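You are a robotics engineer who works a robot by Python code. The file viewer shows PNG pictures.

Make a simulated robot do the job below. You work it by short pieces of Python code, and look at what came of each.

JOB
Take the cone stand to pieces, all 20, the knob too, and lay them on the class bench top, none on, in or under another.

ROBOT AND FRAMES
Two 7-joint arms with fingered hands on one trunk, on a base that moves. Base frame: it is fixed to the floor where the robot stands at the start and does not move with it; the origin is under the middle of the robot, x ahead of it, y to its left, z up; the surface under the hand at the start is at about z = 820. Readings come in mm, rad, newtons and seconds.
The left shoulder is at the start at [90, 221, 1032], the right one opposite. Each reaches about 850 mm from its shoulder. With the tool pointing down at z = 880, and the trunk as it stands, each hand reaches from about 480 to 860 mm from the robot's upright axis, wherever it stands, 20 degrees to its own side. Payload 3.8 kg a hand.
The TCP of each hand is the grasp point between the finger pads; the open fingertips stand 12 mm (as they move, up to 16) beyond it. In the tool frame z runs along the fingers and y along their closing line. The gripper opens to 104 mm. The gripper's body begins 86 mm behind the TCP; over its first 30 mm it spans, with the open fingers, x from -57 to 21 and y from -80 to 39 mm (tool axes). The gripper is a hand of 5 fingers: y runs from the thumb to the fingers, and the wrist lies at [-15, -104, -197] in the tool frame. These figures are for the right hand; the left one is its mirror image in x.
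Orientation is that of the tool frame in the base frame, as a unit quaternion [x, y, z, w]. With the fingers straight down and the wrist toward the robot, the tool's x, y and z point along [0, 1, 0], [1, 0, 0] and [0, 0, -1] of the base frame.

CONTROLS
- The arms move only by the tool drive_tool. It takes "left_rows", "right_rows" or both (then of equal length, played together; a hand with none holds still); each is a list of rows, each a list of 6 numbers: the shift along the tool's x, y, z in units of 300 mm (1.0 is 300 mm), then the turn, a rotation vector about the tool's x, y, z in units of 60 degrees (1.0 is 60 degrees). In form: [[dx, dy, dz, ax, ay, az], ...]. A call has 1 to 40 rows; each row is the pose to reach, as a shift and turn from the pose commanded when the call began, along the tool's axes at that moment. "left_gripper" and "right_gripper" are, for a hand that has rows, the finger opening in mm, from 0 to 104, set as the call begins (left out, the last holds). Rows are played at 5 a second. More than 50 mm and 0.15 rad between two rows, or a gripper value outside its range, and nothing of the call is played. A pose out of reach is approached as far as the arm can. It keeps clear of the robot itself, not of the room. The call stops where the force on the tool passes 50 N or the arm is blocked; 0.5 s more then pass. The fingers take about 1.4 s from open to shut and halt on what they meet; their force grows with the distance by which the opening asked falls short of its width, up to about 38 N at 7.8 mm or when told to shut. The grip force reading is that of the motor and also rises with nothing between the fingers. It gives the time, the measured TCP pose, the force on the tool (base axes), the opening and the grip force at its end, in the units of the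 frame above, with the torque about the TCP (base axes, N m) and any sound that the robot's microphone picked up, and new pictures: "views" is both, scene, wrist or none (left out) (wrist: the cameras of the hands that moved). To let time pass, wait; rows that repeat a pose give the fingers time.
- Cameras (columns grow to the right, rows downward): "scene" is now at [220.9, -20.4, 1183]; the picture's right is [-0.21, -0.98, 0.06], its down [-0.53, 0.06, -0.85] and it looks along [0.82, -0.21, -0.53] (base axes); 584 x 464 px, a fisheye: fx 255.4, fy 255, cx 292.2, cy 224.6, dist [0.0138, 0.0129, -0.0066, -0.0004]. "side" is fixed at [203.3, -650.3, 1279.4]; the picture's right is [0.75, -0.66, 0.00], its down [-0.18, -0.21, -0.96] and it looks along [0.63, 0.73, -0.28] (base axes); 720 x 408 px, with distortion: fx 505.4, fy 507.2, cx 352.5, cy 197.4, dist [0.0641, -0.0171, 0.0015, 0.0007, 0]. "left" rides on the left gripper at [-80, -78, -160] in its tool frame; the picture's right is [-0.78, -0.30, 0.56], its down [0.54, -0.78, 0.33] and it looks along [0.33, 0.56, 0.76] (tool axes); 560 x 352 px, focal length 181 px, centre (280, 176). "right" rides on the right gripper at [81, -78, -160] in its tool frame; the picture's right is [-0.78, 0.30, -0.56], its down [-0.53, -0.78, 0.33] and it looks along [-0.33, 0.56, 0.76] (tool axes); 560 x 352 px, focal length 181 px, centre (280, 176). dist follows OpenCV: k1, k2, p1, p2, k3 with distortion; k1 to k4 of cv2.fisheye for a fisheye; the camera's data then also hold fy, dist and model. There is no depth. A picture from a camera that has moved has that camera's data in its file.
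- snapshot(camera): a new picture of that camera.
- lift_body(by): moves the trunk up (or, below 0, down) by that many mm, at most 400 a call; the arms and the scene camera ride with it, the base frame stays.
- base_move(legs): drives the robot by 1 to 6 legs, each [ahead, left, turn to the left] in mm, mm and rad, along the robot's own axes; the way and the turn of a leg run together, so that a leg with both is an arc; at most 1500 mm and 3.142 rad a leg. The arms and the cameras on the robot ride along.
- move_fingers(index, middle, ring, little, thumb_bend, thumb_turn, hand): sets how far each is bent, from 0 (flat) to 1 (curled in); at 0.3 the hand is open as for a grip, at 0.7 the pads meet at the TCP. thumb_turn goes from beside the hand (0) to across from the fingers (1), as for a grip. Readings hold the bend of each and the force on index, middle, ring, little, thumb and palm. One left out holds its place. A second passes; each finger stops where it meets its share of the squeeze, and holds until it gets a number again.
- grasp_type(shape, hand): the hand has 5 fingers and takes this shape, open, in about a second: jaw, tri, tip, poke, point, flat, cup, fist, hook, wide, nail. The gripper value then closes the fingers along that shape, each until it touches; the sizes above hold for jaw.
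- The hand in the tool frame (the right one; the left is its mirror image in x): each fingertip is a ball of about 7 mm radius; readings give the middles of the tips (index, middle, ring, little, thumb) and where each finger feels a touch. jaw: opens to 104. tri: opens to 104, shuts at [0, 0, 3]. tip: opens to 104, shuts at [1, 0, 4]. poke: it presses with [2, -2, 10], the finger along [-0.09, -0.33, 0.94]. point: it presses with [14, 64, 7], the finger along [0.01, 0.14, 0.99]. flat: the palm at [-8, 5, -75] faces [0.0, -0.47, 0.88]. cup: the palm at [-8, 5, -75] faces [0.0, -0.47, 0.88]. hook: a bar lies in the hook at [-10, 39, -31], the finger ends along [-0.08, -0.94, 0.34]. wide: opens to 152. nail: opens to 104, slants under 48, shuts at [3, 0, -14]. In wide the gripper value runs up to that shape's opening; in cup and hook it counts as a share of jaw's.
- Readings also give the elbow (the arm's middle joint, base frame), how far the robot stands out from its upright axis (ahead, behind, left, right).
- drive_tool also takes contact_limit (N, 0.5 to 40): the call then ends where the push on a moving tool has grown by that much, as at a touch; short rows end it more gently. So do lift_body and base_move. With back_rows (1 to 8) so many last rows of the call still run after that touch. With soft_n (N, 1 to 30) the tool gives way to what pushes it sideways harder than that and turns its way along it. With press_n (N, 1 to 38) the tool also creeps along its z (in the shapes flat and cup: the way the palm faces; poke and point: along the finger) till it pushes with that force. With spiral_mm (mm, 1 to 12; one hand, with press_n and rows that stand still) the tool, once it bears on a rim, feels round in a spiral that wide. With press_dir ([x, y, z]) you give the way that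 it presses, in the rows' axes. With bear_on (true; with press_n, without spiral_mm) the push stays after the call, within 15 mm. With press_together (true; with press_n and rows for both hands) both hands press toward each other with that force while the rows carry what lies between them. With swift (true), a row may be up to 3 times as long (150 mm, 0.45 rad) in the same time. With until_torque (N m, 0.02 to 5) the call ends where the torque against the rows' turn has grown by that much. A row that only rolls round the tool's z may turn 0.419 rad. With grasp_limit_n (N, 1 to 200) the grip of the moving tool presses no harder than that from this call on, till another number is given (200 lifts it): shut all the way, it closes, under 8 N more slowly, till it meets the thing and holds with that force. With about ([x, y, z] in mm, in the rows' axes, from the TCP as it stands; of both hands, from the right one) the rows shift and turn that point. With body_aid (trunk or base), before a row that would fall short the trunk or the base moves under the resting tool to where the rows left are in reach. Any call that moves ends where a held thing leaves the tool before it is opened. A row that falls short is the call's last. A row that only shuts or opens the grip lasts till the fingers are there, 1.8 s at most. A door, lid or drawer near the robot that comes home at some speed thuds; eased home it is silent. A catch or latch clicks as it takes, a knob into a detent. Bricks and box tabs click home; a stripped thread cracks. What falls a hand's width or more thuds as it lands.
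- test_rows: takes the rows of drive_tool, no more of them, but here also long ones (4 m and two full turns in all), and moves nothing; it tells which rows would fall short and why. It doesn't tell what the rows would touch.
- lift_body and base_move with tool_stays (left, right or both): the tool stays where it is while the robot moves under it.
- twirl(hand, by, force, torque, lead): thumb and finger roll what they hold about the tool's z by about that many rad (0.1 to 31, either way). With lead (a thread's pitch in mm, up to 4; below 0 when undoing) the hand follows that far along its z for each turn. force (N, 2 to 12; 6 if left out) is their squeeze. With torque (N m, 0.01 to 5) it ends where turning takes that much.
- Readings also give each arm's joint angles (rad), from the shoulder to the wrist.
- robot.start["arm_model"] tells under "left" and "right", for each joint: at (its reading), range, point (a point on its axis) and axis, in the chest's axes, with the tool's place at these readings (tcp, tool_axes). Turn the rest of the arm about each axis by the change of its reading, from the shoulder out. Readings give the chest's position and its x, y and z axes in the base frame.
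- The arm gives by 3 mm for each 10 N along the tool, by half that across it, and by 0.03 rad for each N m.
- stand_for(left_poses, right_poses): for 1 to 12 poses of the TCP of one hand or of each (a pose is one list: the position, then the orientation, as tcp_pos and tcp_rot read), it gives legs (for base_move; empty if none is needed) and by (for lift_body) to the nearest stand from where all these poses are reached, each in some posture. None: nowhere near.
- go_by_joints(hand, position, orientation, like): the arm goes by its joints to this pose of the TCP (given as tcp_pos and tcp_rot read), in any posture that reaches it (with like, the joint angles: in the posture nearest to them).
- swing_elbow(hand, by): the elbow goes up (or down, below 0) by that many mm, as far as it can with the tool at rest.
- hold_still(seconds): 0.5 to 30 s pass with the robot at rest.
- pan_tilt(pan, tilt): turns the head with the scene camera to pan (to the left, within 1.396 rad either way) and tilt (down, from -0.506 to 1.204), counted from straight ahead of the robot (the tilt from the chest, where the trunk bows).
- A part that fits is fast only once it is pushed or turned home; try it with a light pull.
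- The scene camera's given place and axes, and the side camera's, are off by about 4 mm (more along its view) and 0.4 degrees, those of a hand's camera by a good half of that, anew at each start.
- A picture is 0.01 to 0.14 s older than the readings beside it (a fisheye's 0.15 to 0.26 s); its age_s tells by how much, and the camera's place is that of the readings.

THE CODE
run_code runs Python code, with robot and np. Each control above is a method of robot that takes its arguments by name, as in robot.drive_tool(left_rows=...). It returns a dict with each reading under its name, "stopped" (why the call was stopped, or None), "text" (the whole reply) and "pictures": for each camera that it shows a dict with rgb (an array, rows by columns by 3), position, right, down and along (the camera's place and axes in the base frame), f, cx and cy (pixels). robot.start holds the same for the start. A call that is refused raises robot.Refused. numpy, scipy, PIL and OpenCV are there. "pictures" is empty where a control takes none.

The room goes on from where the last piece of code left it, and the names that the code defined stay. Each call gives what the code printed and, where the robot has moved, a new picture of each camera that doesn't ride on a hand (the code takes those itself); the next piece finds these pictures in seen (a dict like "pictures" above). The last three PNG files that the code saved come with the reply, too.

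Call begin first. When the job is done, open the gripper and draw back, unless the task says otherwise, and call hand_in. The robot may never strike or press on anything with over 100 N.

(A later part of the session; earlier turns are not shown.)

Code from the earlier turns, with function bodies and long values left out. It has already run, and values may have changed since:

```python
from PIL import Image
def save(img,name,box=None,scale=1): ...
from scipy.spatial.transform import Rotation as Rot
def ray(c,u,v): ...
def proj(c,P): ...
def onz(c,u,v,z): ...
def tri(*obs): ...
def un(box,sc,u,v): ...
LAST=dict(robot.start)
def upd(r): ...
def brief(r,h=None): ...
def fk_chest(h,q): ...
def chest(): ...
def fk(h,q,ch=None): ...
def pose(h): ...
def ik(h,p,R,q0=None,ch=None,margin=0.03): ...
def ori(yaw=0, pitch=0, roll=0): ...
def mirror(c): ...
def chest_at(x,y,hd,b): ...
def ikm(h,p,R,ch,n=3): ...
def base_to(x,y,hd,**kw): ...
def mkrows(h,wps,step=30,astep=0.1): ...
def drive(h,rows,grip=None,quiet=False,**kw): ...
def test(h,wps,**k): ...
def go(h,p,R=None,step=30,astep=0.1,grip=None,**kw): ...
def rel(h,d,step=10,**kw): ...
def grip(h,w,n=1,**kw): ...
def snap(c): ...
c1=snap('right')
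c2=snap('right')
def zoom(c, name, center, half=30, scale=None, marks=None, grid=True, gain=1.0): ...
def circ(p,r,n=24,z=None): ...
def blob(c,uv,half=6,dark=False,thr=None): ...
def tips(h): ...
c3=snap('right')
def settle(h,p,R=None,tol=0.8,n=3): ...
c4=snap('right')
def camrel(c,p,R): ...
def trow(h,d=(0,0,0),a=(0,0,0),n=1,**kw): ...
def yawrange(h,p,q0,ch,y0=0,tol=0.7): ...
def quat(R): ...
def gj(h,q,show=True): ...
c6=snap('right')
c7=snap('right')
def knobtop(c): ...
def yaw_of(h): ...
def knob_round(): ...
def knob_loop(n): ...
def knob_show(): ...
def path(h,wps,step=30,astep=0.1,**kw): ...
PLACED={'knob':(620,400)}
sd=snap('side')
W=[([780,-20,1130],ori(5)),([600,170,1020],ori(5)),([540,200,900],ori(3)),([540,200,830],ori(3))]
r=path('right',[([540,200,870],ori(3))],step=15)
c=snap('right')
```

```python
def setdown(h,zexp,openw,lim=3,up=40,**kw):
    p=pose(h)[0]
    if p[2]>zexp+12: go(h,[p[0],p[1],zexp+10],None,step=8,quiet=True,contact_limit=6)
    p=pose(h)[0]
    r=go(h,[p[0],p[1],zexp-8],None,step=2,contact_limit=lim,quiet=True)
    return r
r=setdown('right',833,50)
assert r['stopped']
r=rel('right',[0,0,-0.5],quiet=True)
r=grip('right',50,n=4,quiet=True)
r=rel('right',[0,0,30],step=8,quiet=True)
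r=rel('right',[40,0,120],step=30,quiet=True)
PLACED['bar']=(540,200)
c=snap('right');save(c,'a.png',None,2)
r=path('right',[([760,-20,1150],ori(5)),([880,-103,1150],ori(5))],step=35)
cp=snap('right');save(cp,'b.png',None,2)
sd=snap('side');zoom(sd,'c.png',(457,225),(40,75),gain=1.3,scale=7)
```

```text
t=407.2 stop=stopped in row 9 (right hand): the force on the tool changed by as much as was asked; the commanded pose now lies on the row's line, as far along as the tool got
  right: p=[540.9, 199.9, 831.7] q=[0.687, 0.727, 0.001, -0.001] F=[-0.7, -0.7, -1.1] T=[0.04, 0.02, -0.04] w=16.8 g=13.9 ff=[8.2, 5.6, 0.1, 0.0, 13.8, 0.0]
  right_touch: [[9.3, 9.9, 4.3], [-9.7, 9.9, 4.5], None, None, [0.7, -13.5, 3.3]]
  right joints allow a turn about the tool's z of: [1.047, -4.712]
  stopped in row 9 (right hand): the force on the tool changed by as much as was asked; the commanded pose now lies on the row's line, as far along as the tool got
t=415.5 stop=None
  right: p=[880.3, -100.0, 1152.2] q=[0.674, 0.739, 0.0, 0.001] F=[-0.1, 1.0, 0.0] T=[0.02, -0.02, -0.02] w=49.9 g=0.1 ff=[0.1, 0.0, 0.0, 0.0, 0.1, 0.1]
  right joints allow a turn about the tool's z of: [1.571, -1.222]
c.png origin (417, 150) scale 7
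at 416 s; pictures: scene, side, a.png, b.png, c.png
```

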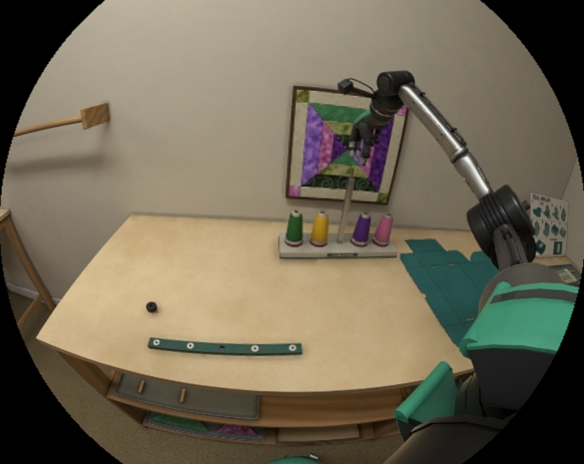

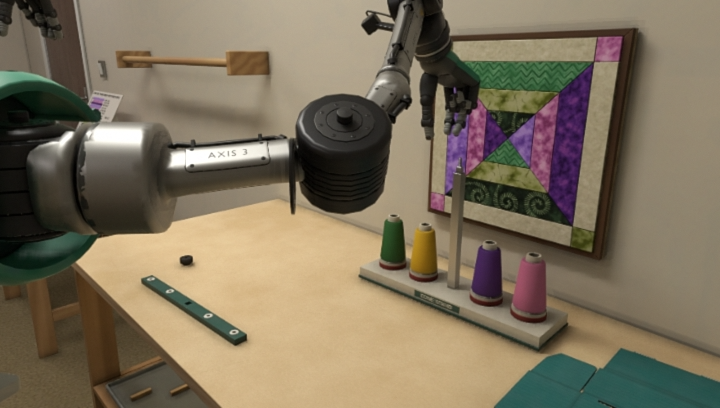

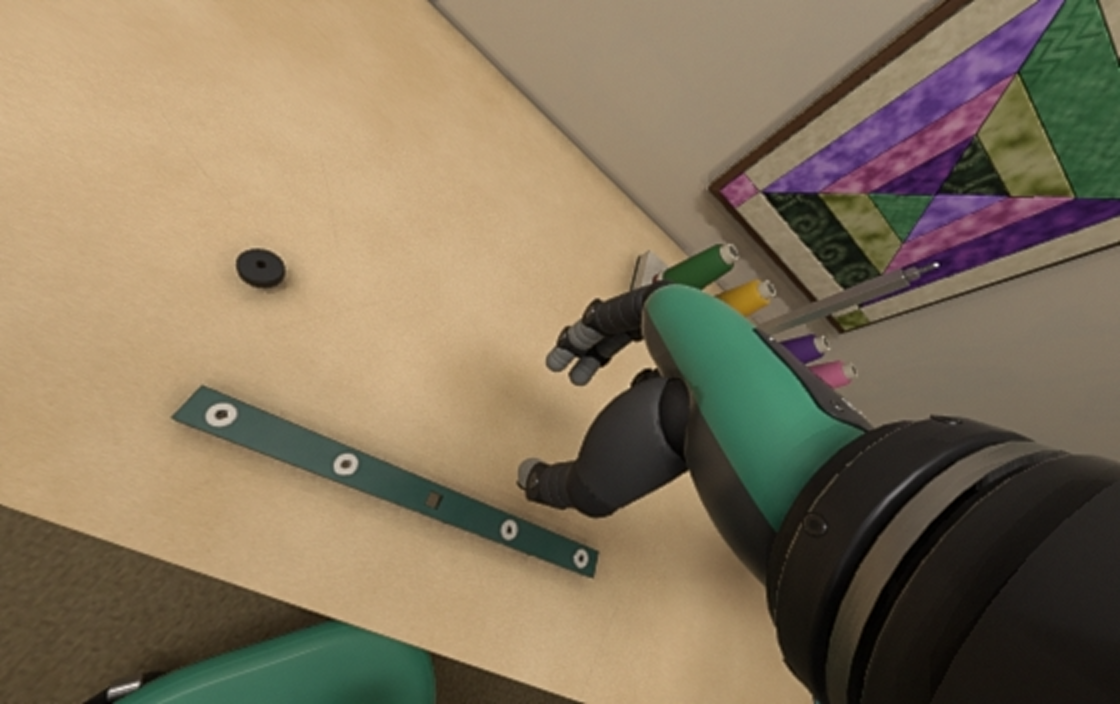

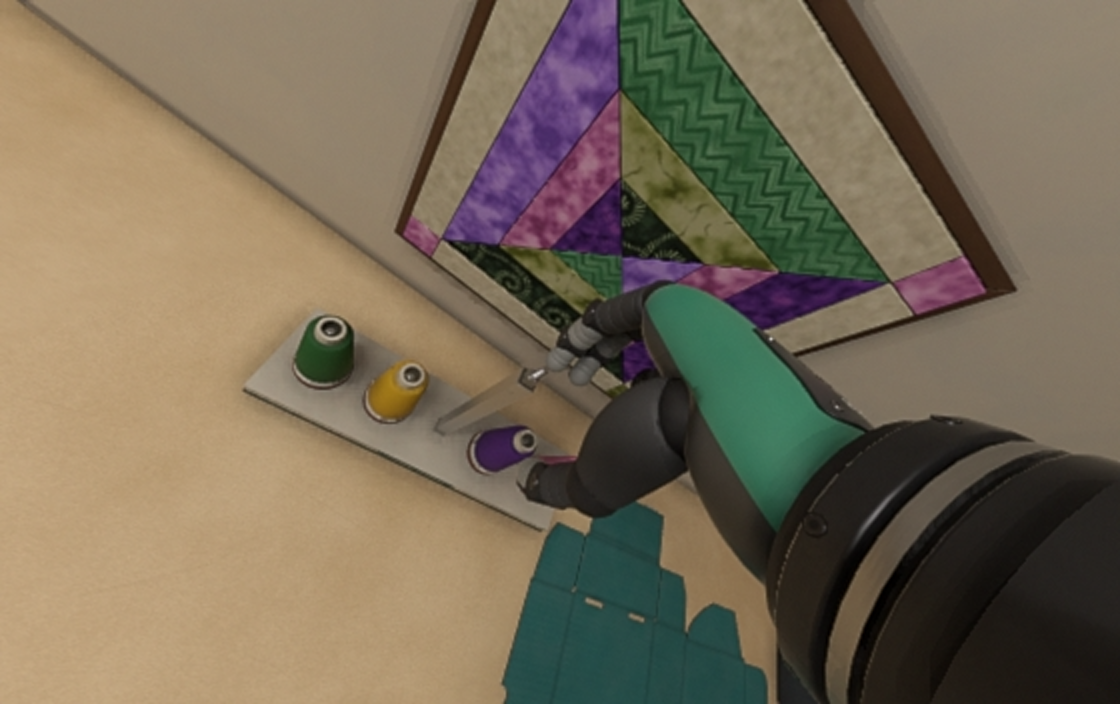

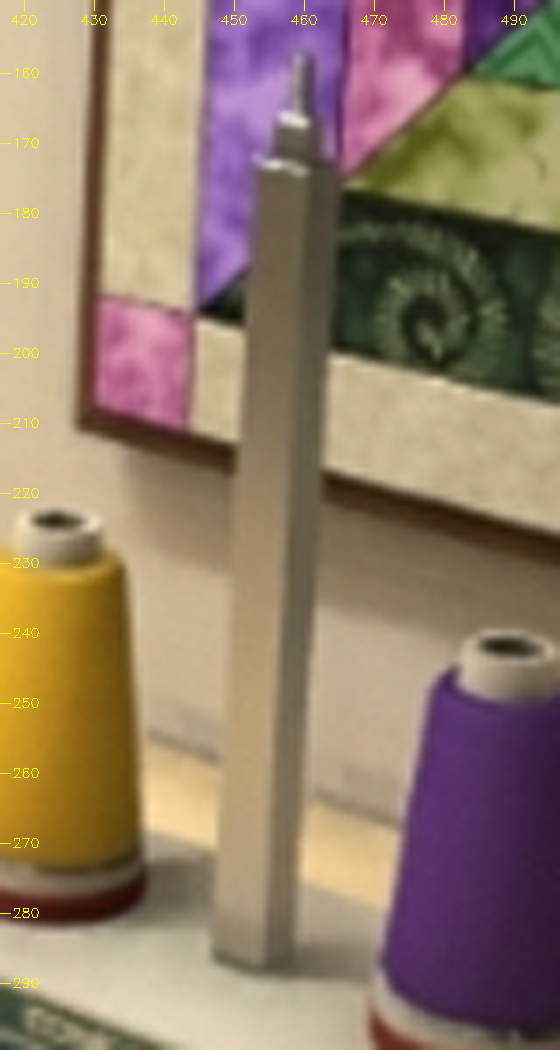

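```python
def side_ori(yaw,down=0):
    R=np.array([[0,0,1],[0,-1,0],[1,0,0.]]).T
    return Rot.from_euler('z',yaw,degrees=True).as_matrix()@Rot.from_euler('y',down,degrees=True).as_matrix()@R
def simpath(h,wps,step=40,astep=0.15,q=None,show=True,start=None):
    pa,Ra=start or pose(h);q=np.array(LAST[h+'_joint angles']) if q is None else q
    for wp in wps:
        pb=np.array(wp[0],float);Rb=Ra if wp[1] is None else wp[1]
        rv=Rot.from_matrix(Ra.T@Rb).as_rotvec()
        n=max(1,int(np.ceil(np.linalg.norm(pb-pa)/step)),int(np.ceil(np.linalg.norm(rv)/astep)));em=0
        for i in range(1,n+1):
            q,e=ik(h,pa+(pb-pa)*i/n,Ra@Rot.from_rotvec(rv*i/n).as_matrix(),q);em=max(em,e)
        if show: print(pb,'err',round(em,1),'q',q,'elbow',fk(h,q)[2][3].round())
        pa,Ra=pb,Rb
    return q
PP=np.array([935.6,-103.3,0]);ux=np.array([np.cos(np.radians(5)),np.sin(np.radians(5)),0]);uy=np.array([-ux[1],ux[0],0])
Rs=side_ori(5)
W=[(PP-100*ux+[0,0,1150],ori(5)),(PP-100*ux+[0,0,1100],Rs),(PP-60*ux+[0,0,1030],Rs),(PP+[0,0,1030],Rs),(PP+[0,0,1070],Rs),(PP-120*ux+[0,0,1080],Rs),([700,150,1080],side_ori(15)),([610,260,930],ori(3)),([610,260,833],ori(3))]
simpath('right',W);print(test('right',W[:5],step=45,astep=0.14)['text'])
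```

```text
[ 835.98 -112.02 1150.  ] err 0.0 q [ 1.64  1.4  -0.96  1.53  1.17 -1.57  0.52] elbow [ 502. -296. 1176.]
[ 835.98 -112.02 1100.  ] err 45.0 q [ 2.6   1.81 -2.54  2.21 -0.11 -1.53  2.97] elbow [ 432. -348. 1106.]
[ 875.83 -108.53 1030.  ] err 79.5 q [ 2.52  1.8  -2.54  2.08 -0.06 -1.32  2.97] elbow [ 430. -350. 1109.]
[ 935.6 -103.3 1030. ] err 96.5 q [ 2.51  1.59 -2.54  1.86  0.13 -1.21  2.97] elbow [ 467. -330. 1155.]
[ 935.6 -103.3 1070. ] err 0.0 q [ 0.55  0.96 -0.34  1.63 -0.52 -1.4   2.97] elbow [ 493. -242. 1016.]
[ 816.06 -113.76 1080.  ] err 0.0 q [ 0.04  1.08 -0.01  2.14 -0.49 -1.66  2.97] elbow [ 441. -306. 1023.]
[ 700.  150. 1080.] err 0.0 q [ 0.66  0.45 -0.78  2.04 -0.99 -1.95  2.65] elbow [ 473. -105.  941.]
[610. 260. 930.] err 0.0 q [ 0.96  0.42 -0.87  1.89  0.27 -1.98  1.32] elbow [517. -61. 993.]
[610. 260. 833.] err 0.0 q [ 0.82  0.45 -0.96  1.81  0.18 -1.77  1.4 ] elbow [497. -83. 965.]
every row is in reach
right fingertips at the last pose, as now bent (base frame): [[942.0, -136.0, 1079.0], [942.0, -136.0, 1061.0], [880.0, -102.0, 1045.0], [873.0, -101.0, 1034.0], [936.0, -71.0, 1070.0]]
at 416 s; pictures: scene, side
```

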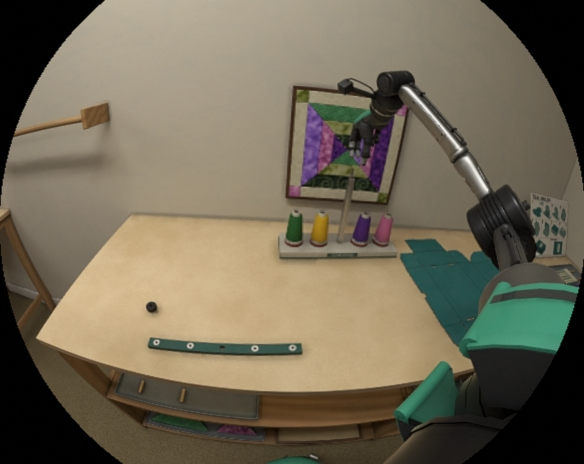

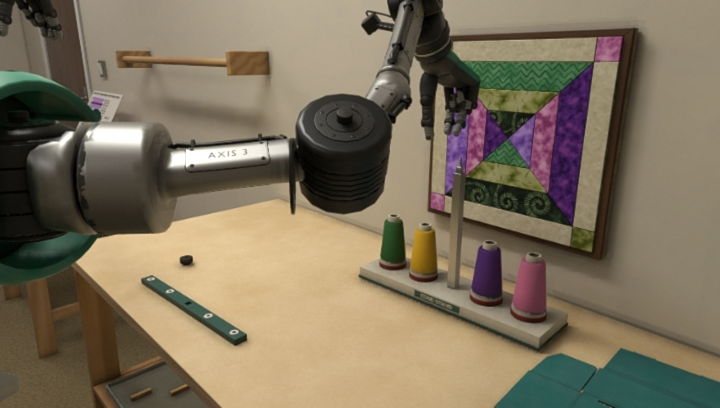

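```python
def side2(yaw,down=0):
    R=np.array([[0,0,-1],[0,1,0],[1,0,0.]]).T
    return Rot.from_euler('z',yaw,degrees=True).as_matrix()@Rot.from_euler('y',down,degrees=True).as_matrix()@R
Rs=side2(5)
W=[(PP-130*ux+[0,0,1150],ori(5)),(PP-130*ux+[0,0,1100],Rs),(PP-70*ux+[0,0,1005],Rs),(PP+[0,0,1005],Rs),(PP+[0,0,1060],Rs),(PP-140*ux+[0,0,1070],Rs),([720,100,1070],side2(15)),([610,190,950],ori(3)),([610,190,833],ori(3))]
simpath('right',W);print(test('right',W[:5],step=45,astep=0.14)['text'])
```

```text
[ 806.09 -114.63 1150.  ] err 0.0 q [ 1.63  1.49 -0.97  1.66  1.23 -1.59  0.58] elbow [ 484. -315. 1177.]
[ 806.09 -114.63 1100.  ] err 0.0 q [ 1.93  2.12 -1.86  2.08 -0.02  0.16 -0.13] elbow [ 328. -390. 1126.]
[ 865.87 -109.4  1005.  ] err 0.0 q [ 2.5   2.05 -2.49  1.76  0.02  0.26 -0.39] elbow [ 379. -361. 1062.]
[ 935.6 -103.3 1005. ] err 0.0 q [ 2.25  1.59 -2.54  1.45  1.    0.49 -1.01] elbow [ 465. -332. 1149.]
[ 935.6 -103.3 1060. ] err 0.0 q [ 2.22  1.67 -2.29  1.52  0.6   0.33 -0.67] elbow [ 449. -343. 1143.]
[ 796.13 -115.5  1070.  ] err 0.0 q [ 1.91  2.14 -1.94  2.09  0.38  0.18 -0.59] elbow [ 321. -391. 1123.]
[ 720.  100. 1070.] err 0.0 q [ 2.43  1.8  -2.54  2.37 -0.44 -0.35  0.17] elbow [ 426. -353. 1111.]
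[610. 190. 950.] err 0.0 q [ 1.87  0.85 -1.8   2.13  0.99 -1.59  1.84] elbow [ 569. -150. 1193.]
[610. 190. 833.] err 0.0 q [ 1.67  0.79 -1.95  2.03  0.74 -1.45  1.98] elbow [ 573. -131. 1146.]
every row is in reach
right fingertips at the last pose, as now bent (base frame): [[937.0, -72.0, 1051.0], [937.0, -72.0, 1069.0], [881.0, -116.0, 1085.0], [874.0, -117.0, 1096.0], [941.0, -137.0, 1060.0]]
at 416 s; pictures: scene, side
```

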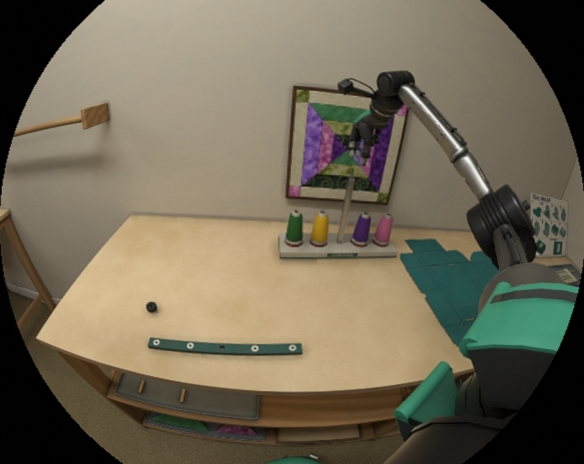

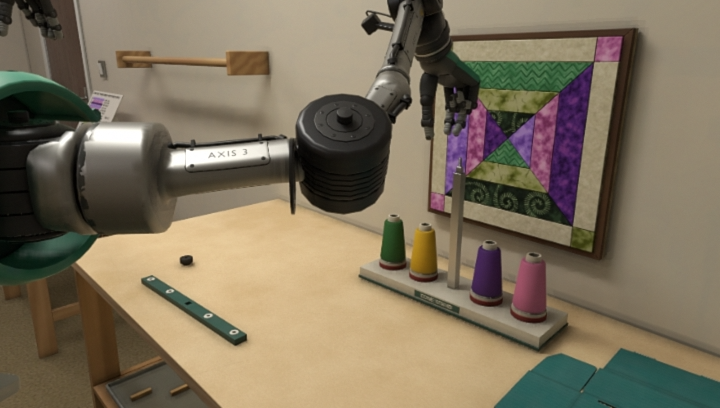

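```python
r=path('right',[(PP-120*ux+[0,0,1140],ori(5)),(PP-120*ux+[0,0,1080],Rs)],step=30,astep=0.1);print(r['right_joint angles'],r['right_elbow'])
r=path('right',[(PP-55*ux+[0,0,1000],Rs)],step=15);print(r['right_joint angles'],r['right_elbow'])
c=snap('right');save(c,'a.png',None,2)
mk=np.array([PP+a*8*ux+b*8*uy+[0,0,z] for a in(-1,1) for b in (-1,1) for z in (960,980,1000,1020,1040,1071)])
zoom(c,'b.png',PP+[0,0,1000],60,marks=mk,gain=1.3)
```

```text
t=420.8 stop=None
  right: p=[815.5, -114.3, 1079.1] q=[-0.029, 0.707, 0.029, 0.706] F=[-0.5, -0.3, 0.0] T=[-0.02, -0.01, 0.0] w=49.9 g=0.0 ff=[0.0, 0.1, 0.0, 0.0, 0.0, 0.1]
  right joints allow a turn about the tool's z of: [0.873, -1.222]
[2.159, 2.135, -2.059, 2.039, -0.429, 0.171, 0.175] [336.4, -384.3, 1090.4]
t=422.9 stop=None
  right: p=[881.6, -107.4, 1000.4] q=[-0.032, 0.705, 0.032, 0.707] F=[-0.1, -0.5, -0.7] T=[-0.02, -0.01, -0.02] w=49.9 g=0.0 ff=[0.0, 0.0, 0.0, 0.0, 0.0, 0.1]
  right joints allow a turn about the tool's z of: [0.0, -0.349]
[2.512, 1.962, -2.55, 1.693, 0.279, 0.284, -0.607] [397.3, -362.2, 1077.4]
b.png origin (193, 158) scale 7
at 423 s; pictures: scene, side, a.png, b.png
```

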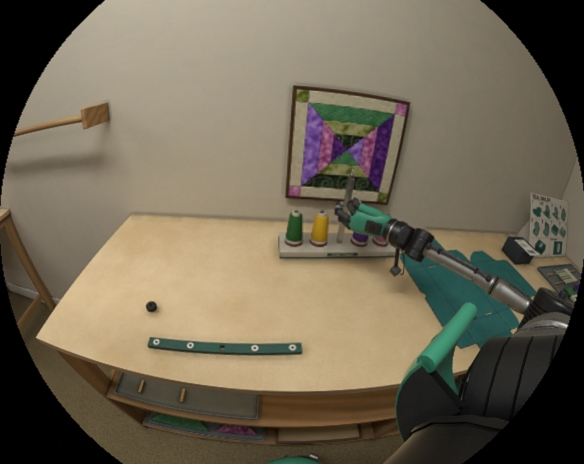

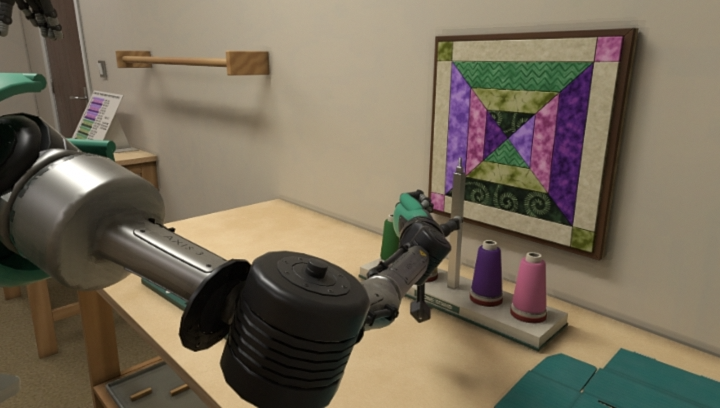

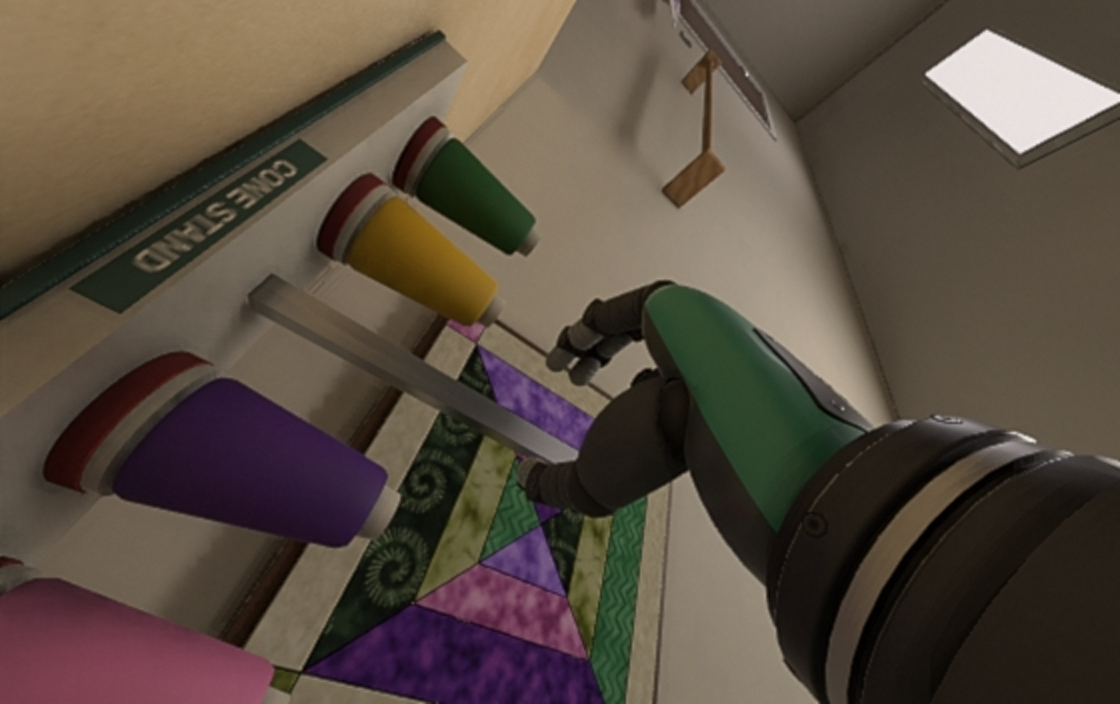

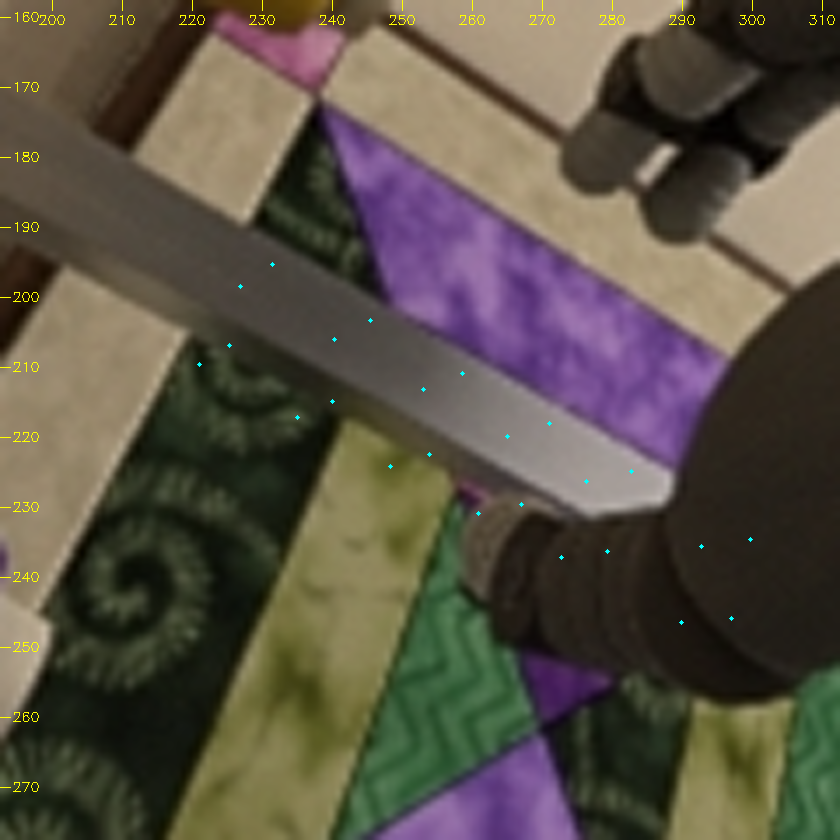

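```python
for cc,uv in [(c1,(256.2,190.5)),(c2,(270.2,189.9)),(c3,(265,212.8)),(c4,(278.3,208.3)),(c6,(267.5,212)),(c7,(278,207.5))]:
    print(onz(cc,*uv,1099))
print(camrel(c,*pose('right')),camrel(cp,np.array([880.3, -100.0, 1152.2]),Rot.from_quat([0.674, 0.739, 0.0, 0.001]).as_matrix()))
cs=c
tc={'position':np.array([79.8,-78.3,-159.6]),'f':181.4,'cx':280,'cy':176}
Rc=Rot.from_rotvec([-0.673,0.672,2.5056]).as_matrix();tc['right'],tc['down'],tc['along']=Rc.T
ft=np.array(LAST['right_fingertips']);print(ft,proj(tc,ft))
zoom(cs,'a.png',(283,183),15,gain=2);zoom(cs,'b.png',(266,237),15,gain=2)
```

```text
[ 939.84 -102.84 1099.  ]
[ 937.56 -104.52 1099.  ]
[ 937.76 -104.47 1099.  ]
[ 938.88 -104.84 1099.  ]
[ 937.12 -104.67 1099.  ]
[ 938.68 -104.89 1099.  ]
(array([  80.36,  -78.47, -159.88]), array([-67.35,  67.16, 250.85])) (array([  79.15,  -77.63, -159.72]), array([-67.41,  67.03, 250.86]))
[[  9.1  32.7   3.7]
 [ -9.3  31.5   4.2]
 [-25.3  -7.  -55.3]
 [-36.2  -7.7 -61.4]
 [  0.1 -32.9   2.9]] [[277.34 181.2 ]
 [288.89 190.28]
 [332.58 217.95]
 [346.89 223.51]
 [264.36 239.54]]
a.png origin (268, 168) scale 30
b.png origin (251, 222) scale 30
at 423 s; pictures: a.png, b.png
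```

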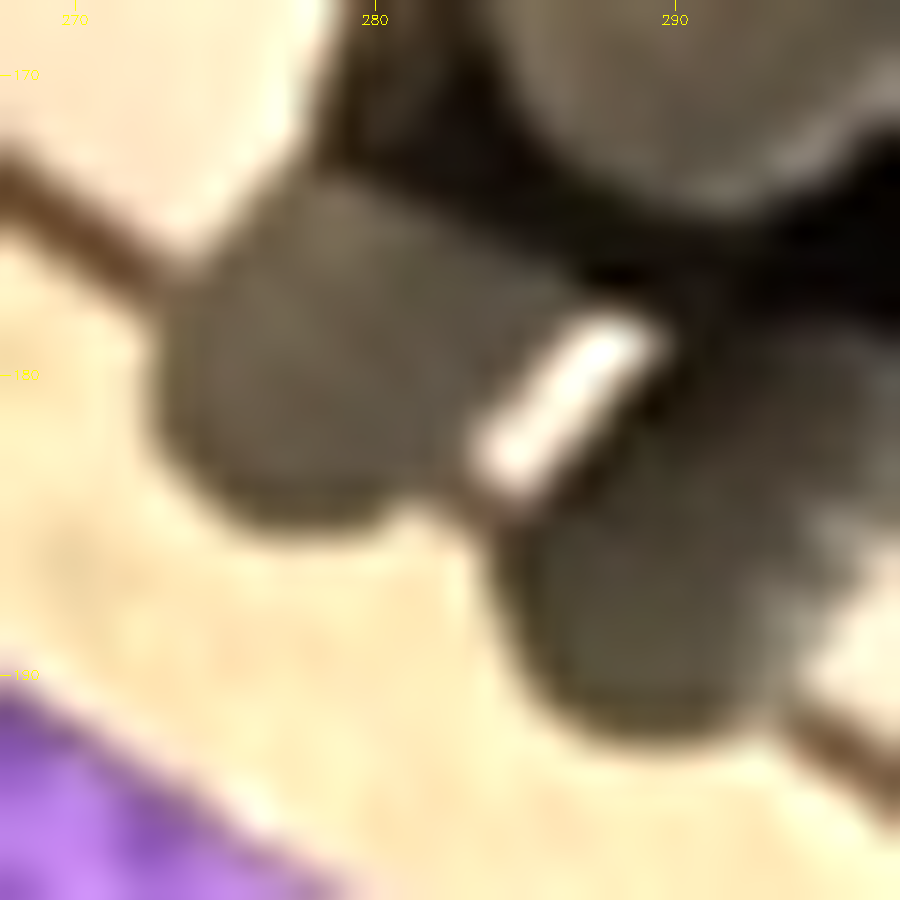

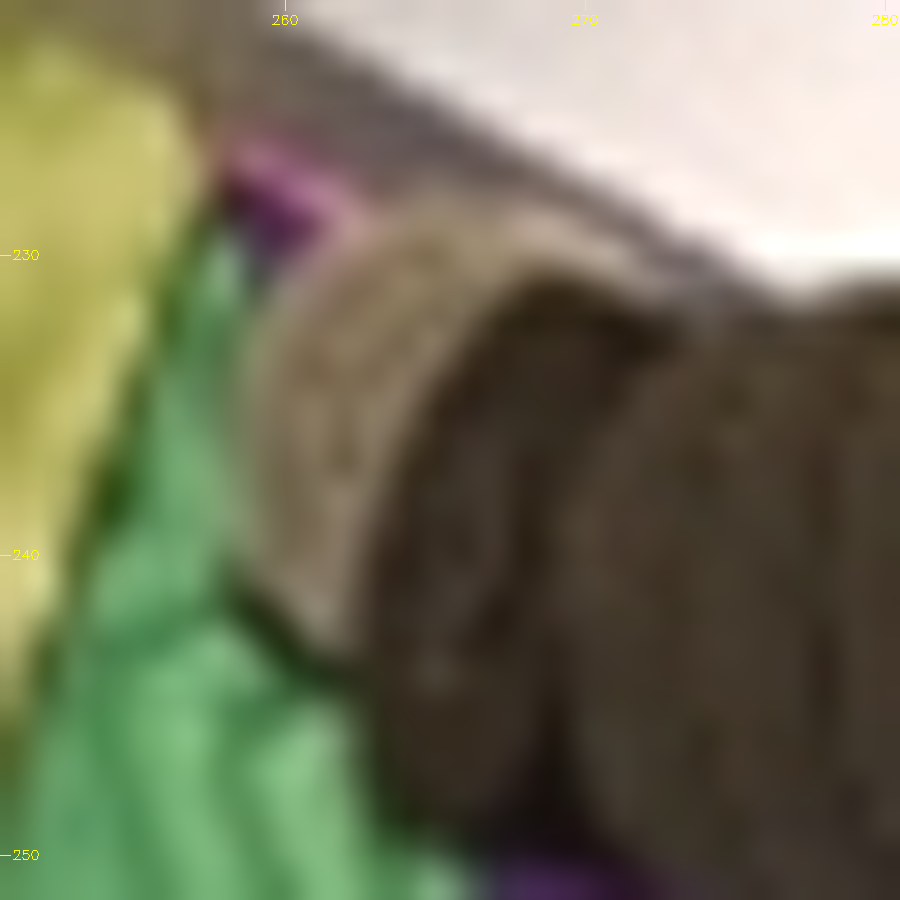

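```python
def cal(c):
    if 'cal' in c: return c
    d=dict(c);d['position']=np.array(c['position'])-1.1*np.array(c['right'])+3.2*np.array(c['down']);d['cal']=1;return d
def wsnap(): return cal(snap('right'))
PP=np.array([934.3,-103.5,0])
r=go('right',PP-4.0*ux+[0,0,998],Rs,step=6,contact_limit=4)
c=wsnap()
mk=np.array([PP+a*8*ux+b*8*uy+[0,0,z] for a in(-1,1) for b in (-1,1) for z in (960,980,1000,1020,1040,1071)])
zoom(c,'a.png',PP+[0,0,1000],50,marks=np.vstack([mk,tips('right')]),gain=1.5)
r=grip('right',0,n=4,grasp_limit_n=25)
print(r['right_fingertips'])
c=wsnap();zoom(c,'b.png',PP+[0,0,1000],50,gain=1.5)
```

```text
t=425.3 stop=None
  right: p=[931.0, -103.7, 999.2] q=[-0.031, 0.705, 0.033, 0.707] F=[0.1, 0.3, 0.5] T=[0.0, -0.01, 0.01] w=49.9 g=0.1 ff=[0.0, 0.0, 0.0, 0.1, 0.0, 0.0]
  right joints allow a turn about the tool's z of: [6.283, -0.349]
a.png origin (227, 157) scale 9
t=428.3 stop=None
  right: p=[930.4, -103.9, 996.8] q=[-0.034, 0.706, 0.031, 0.706] F=[-0.4, 2.4, 0.8] T=[-0.09, 0.02, -0.01] w=10.0 g=24.9 ff=[12.7, 13.9, 0.1, 0.0, 23.6, 0.0]
  left_mean force: [-0.03, 0.23, -0.11]
  right_mean force: [0.13, 1.26, 0.17]
  right_touch: [[7.9, 7.5, 3.4], [-15.2, 7.6, 3.6], None, None, [-1.3, -8.8, 3.7]]
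  right joints allow a turn about the tool's z of: [6.283, -0.349]
[[8.2, 11.2, 3.8], [-15.3, 11.0, 3.5], [-23.5, -6.2, -63.5], [-36.3, -6.5, -69.4], [-0.6, -13.1, 2.9]]
b.png origin (228, 159) scale 9
at 428 s; pictures: scene, side, a.png, b.png
```

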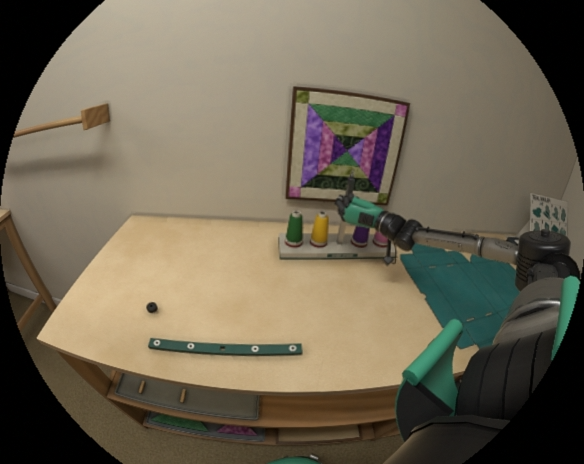

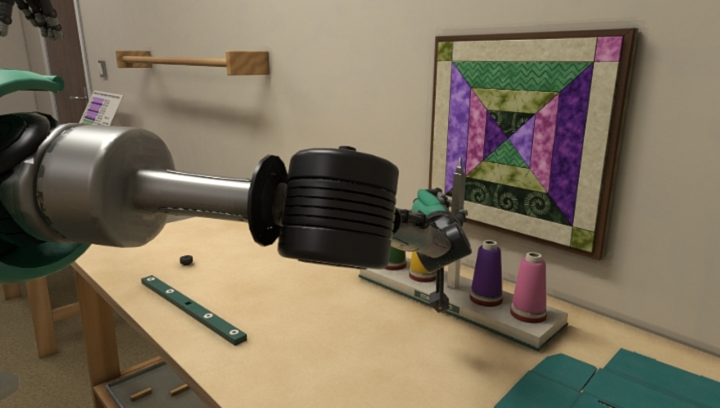

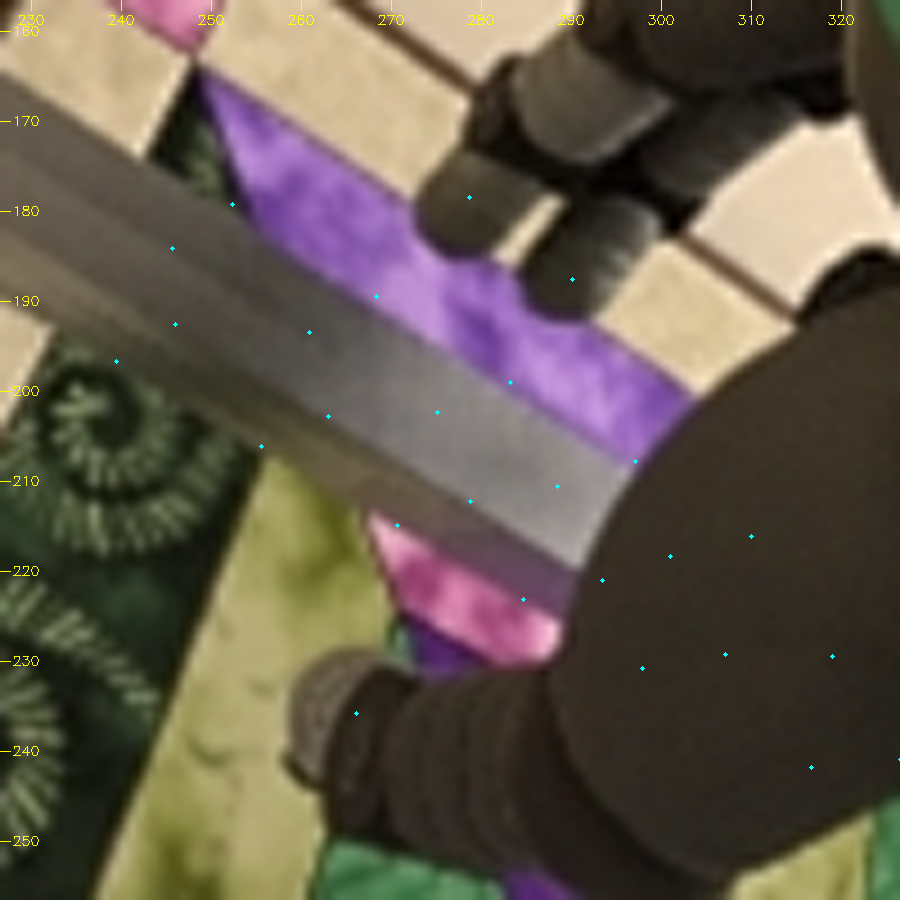

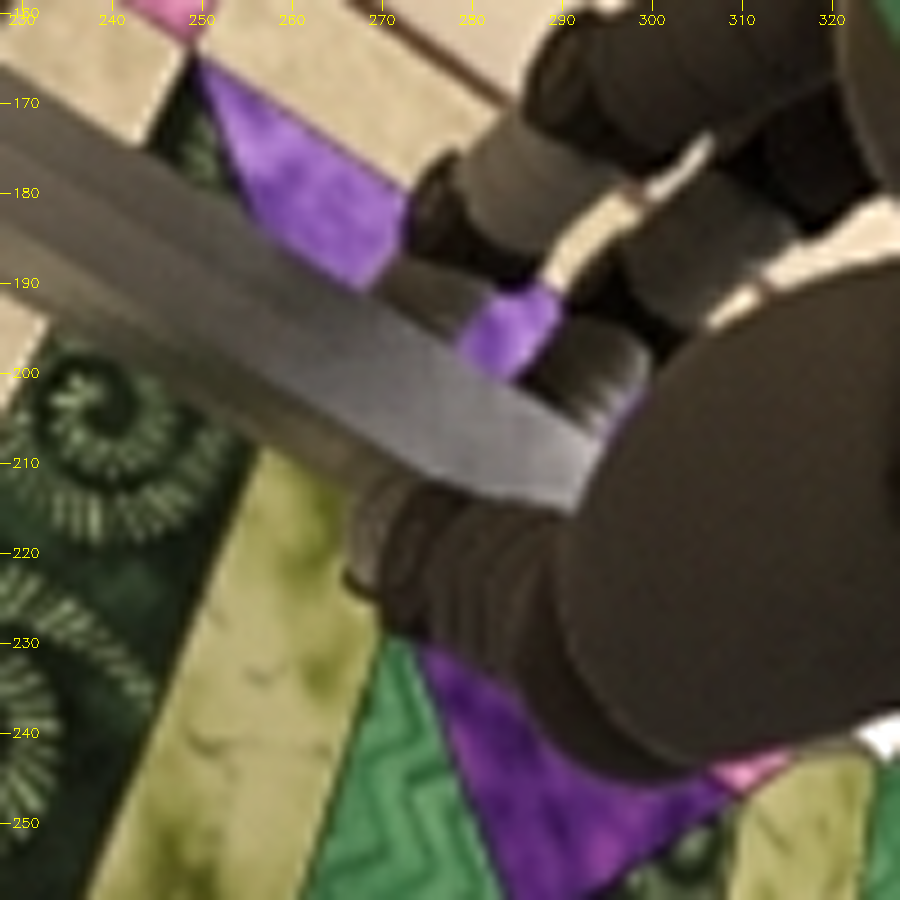

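```python
r=rel('right',[0,0,12],step=2,contact_limit=10)
r=upd(robot.hold_still(seconds=0.6));print(r['right_mean force'],r['right_wrist_torque'])
c=wsnap();save(c,'a.png',None,2)
```

```text
t=429.9 stop=stopped in row 6 (right hand): the force on the tool changed by as much as was asked; the commanded pose now lies on the row's line, as far along as the tool got
  right: p=[929.1, -101.9, 998.7] q=[-0.034, 0.707, 0.03, 0.705] F=[0.7, 1.7, -3.8] T=[-0.07, 0.03, 0.02] w=10.2 g=24.9 ff=[12.1, 13.0, 0.0, 0.0, 23.1, 0.0]
  right_touch: [[7.2, 6.3, 3.7], [-11.1, 7.4, 4.6], None, None, [0.2, -8.8, 1.9]]
  right joints allow a turn about the tool's z of: [6.283, -0.349]
  stopped in row 6 (right hand): the force on the tool changed by as much as was asked; the commanded pose now lies on the row's line, as far along as the tool got
[-0.21, 1.93, -4.06] [0.04, -0.02, 0.01]
at 431 s; pictures: scene, side, a.png
```

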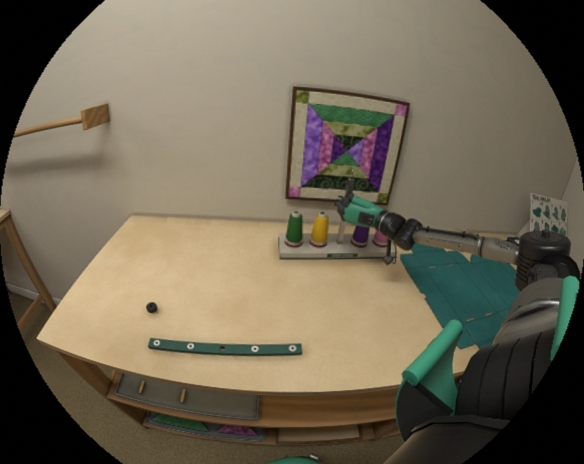

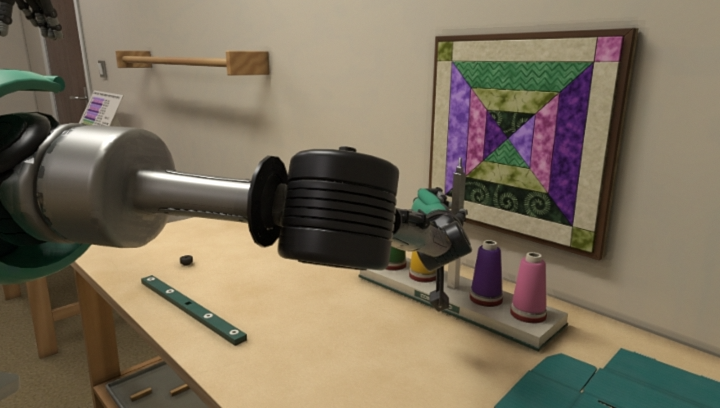

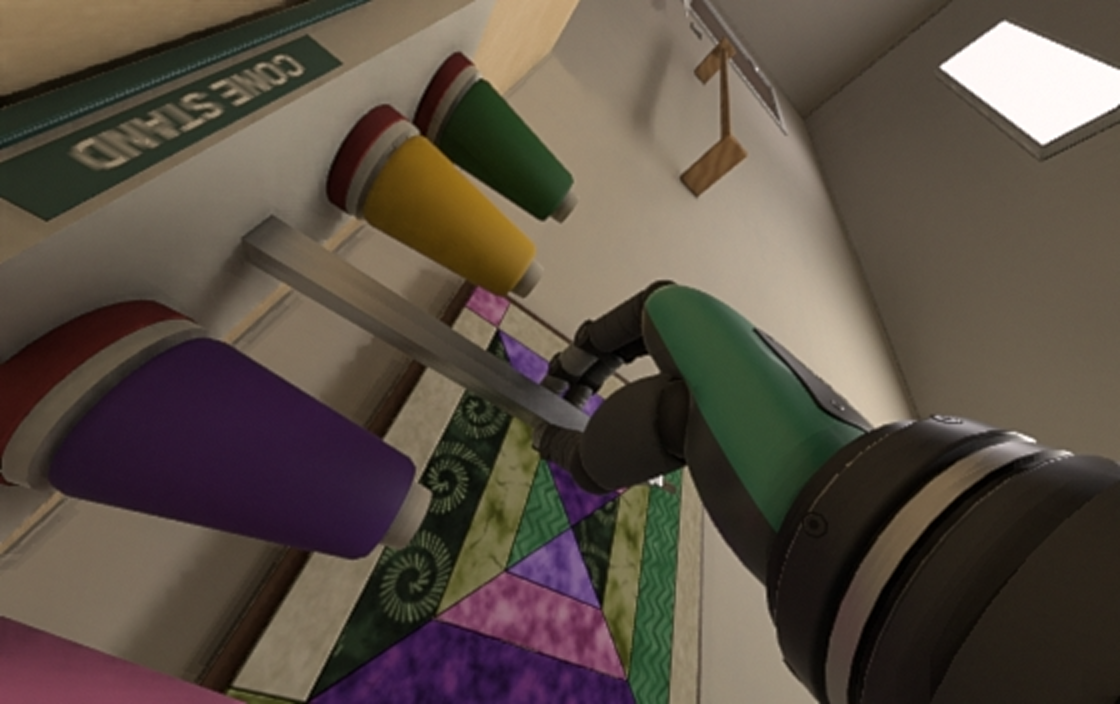

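```python
def meanF(h,t=0.8):
    r=upd(robot.hold_still(seconds=t));return np.array(r[h+'_mean force']),np.array(r[h+'_wrist_torque'])
def brow(h,d,n=1,**kw):
    R=pose(h)[1];return trow(h,R.T@np.array(d,float),n=n,**kw)
for i in range(4):
    F,T=meanF('right');print(F,T,pose('right')[0])
    if np.hypot(F[0],F[1])<0.4: break
    brow('right',[F[0]*0.5,F[1]*0.5,0],n=2,quiet=True)
```

```text
[-1.12  1.21 -4.34] [0.06 0.02 0.  ] [ 929.3 -101.9  999. ]
[ 0.46  0.92 -2.88] [0.11 0.01 0.03] [ 929.2 -101.8  998.9]
[ 1.37  0.1  -1.42] [0.02 0.03 0.05] [ 929.8 -102.5  998.9]
[-0.42 -0.1  -2.04] [ 0.02  0.   -0.02] [ 930.  -102.4  998.8]
at 437 s; pictures: scene, side
```

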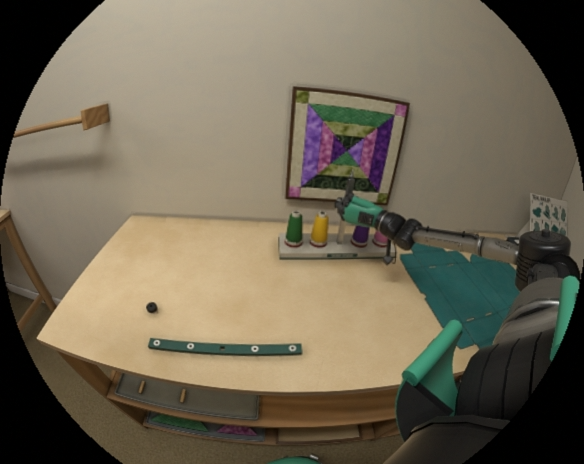

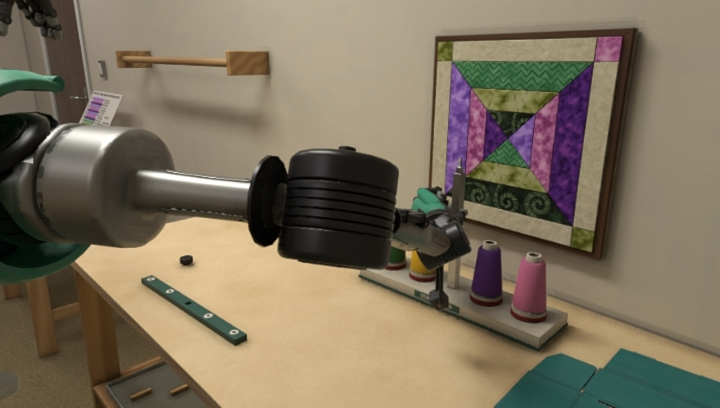

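```python
sdP=snap('side')
for i in range(8):
    r=brow('right',[0,0,1.5],n=2,quiet=True)
    F,T=meanF('right',0.6);print(F,T,pose('right')[0])
    if F[2]<-11: break
    if np.hypot(F[0],F[1])>0.8: brow('right',[F[0]*0.3,F[1]*0.3,0],n=1,quiet=True)
sd=snap('side')
a=zoom(sdP,None,(490,250),(85,105),scale=4);b=zoom(sd,None,(490,250),(85,105),scale=4)
Image.fromarray(np.hstack([a,b])).save('a.png')
```

```text
[-2.15  0.54 -6.05] [-0.07  0.01 -0.01] [ 929.  -103.8  999.6]
[-2.8   1.37 -9.23] [-0.06  0.03  0.02] [ 931.  -102.8 1000. ]
[-0.26  0.11 -8.03] [0.01 0.01 0.01] [ 931.3 -102.4 1001. ]
[-0.02  0.26 -1.48] [ 0.05 -0.02  0.01] [ 928.7 -101.1 1005.1]
[-0.11  0.47 -1.48] [0.08 0.   0.03] [ 929.4 -101.9 1006. ]
[ 0.06  0.12 -1.4 ] [-0.02 -0.04  0.02] [ 930.1 -102.4 1009. ]
[ 0.22  0.07 -1.94] [-0.01 -0.03  0.  ] [ 929.4 -102.  1010.2]
[ 0.24  0.35 -1.71] [ 0.04  0.   -0.03] [ 928.9 -104.1 1011.5]
at 448 s; pictures: scene, side, a.png
```

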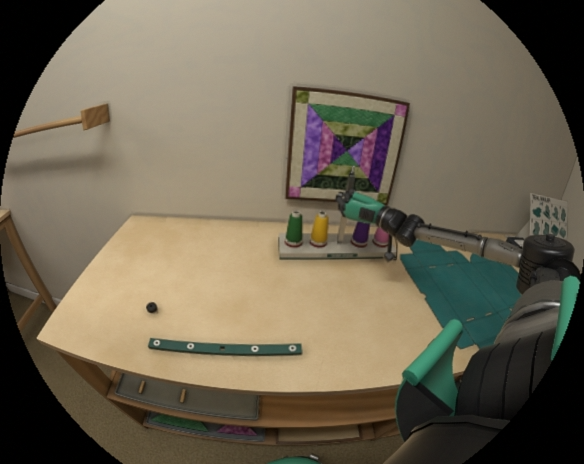

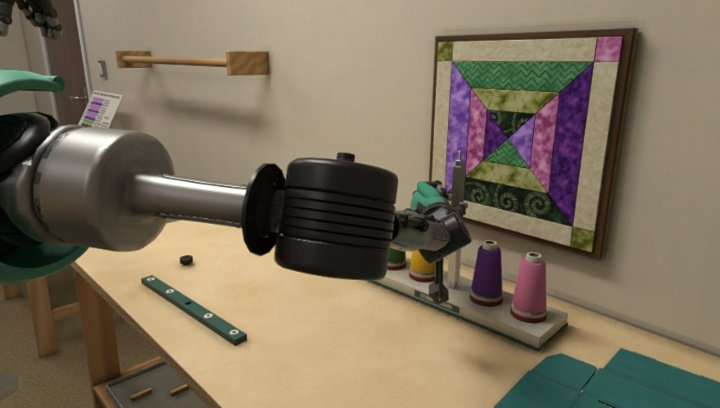

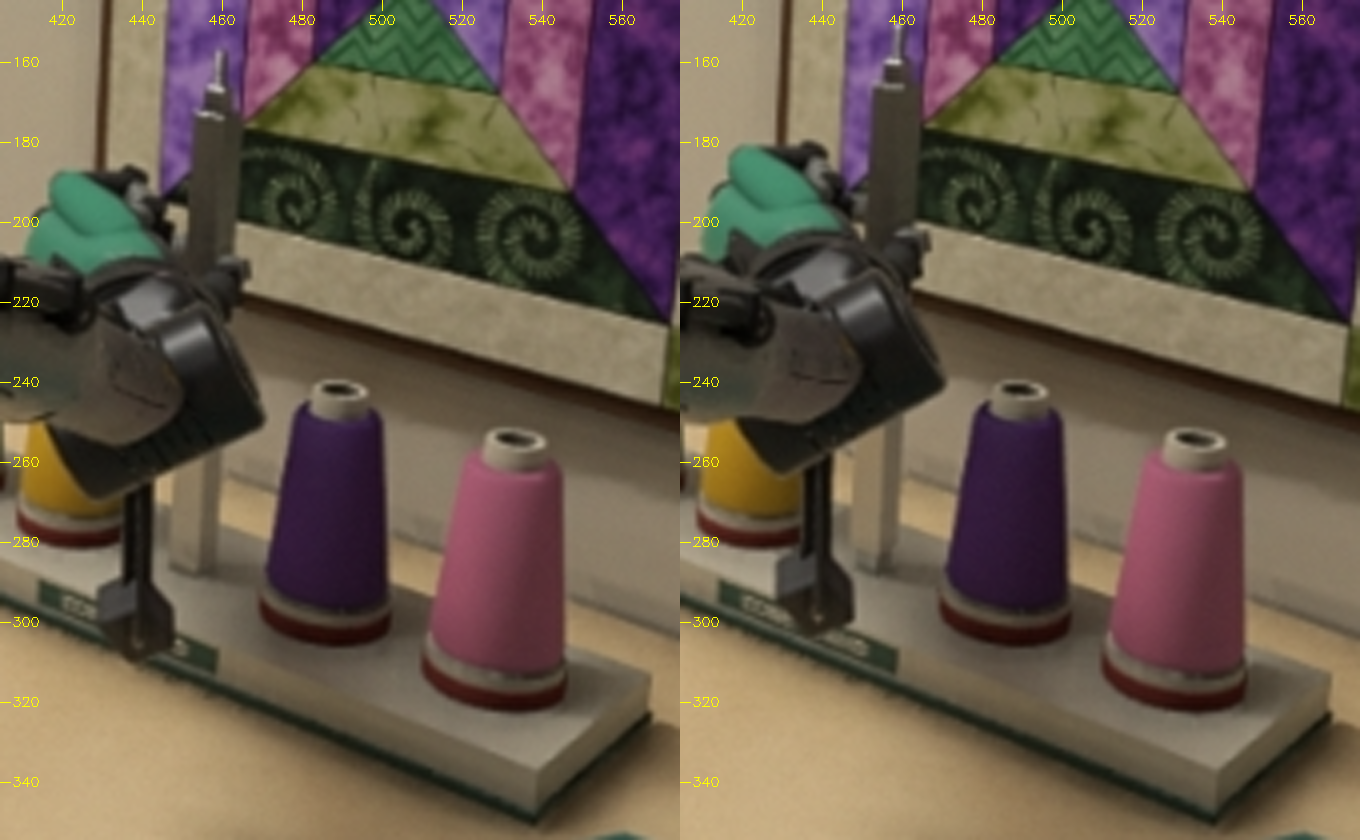

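```python
r=brow('right',[0,0,16],n=8,contact_limit=6)
if not r['stopped']: r=brow('right',[0,0,30],n=5,contact_limit=6)
c=wsnap();save(c,'a.png',None,2)
print(LAST['right_joint angles'],LAST['right_elbow'])
```

```text
t=450.2 stop=None
  right: p=[929.1, -103.2, 1027.3] q=[-0.032, 0.707, 0.031, 0.705] F=[-0.9, 0.0, -1.0] T=[0.02, 0.04, 0.0] w=9.4 g=24.9 ff=[10.9, 13.5, 0.1, 0.0, 24.2, 0.0]
  right_touch: [[7.1, 5.8, 3.4], [-8.8, 7.6, 4.1], None, None, [-1.9, -9.1, 3.7]]
  right joints allow a turn about the tool's z of: [2.967, -0.175]
t=451.9 stop=None
  right: p=[929.2, -102.8, 1058.7] q=[-0.032, 0.707, 0.031, 0.705] F=[0.6, -0.9, -1.4] T=[0.03, -0.01, 0.01] w=8.6 g=25.6 ff=[10.9, 13.2, 0.1, 0.1, 24.0, 0.0]
  right_touch: [[10.7, 4.8, 2.9], [-9.6, 7.4, 4.1], None, None, [-1.8, -9.9, 2.1]]
  right joints allow a turn about the tool's z of: [2.793, -0.175]
[2.204, 1.693, -2.281, 1.552, 0.607, 0.319, -0.691] [445.2, -347.3, 1143.9]
at 452 s; pictures: scene, side, a.png
```

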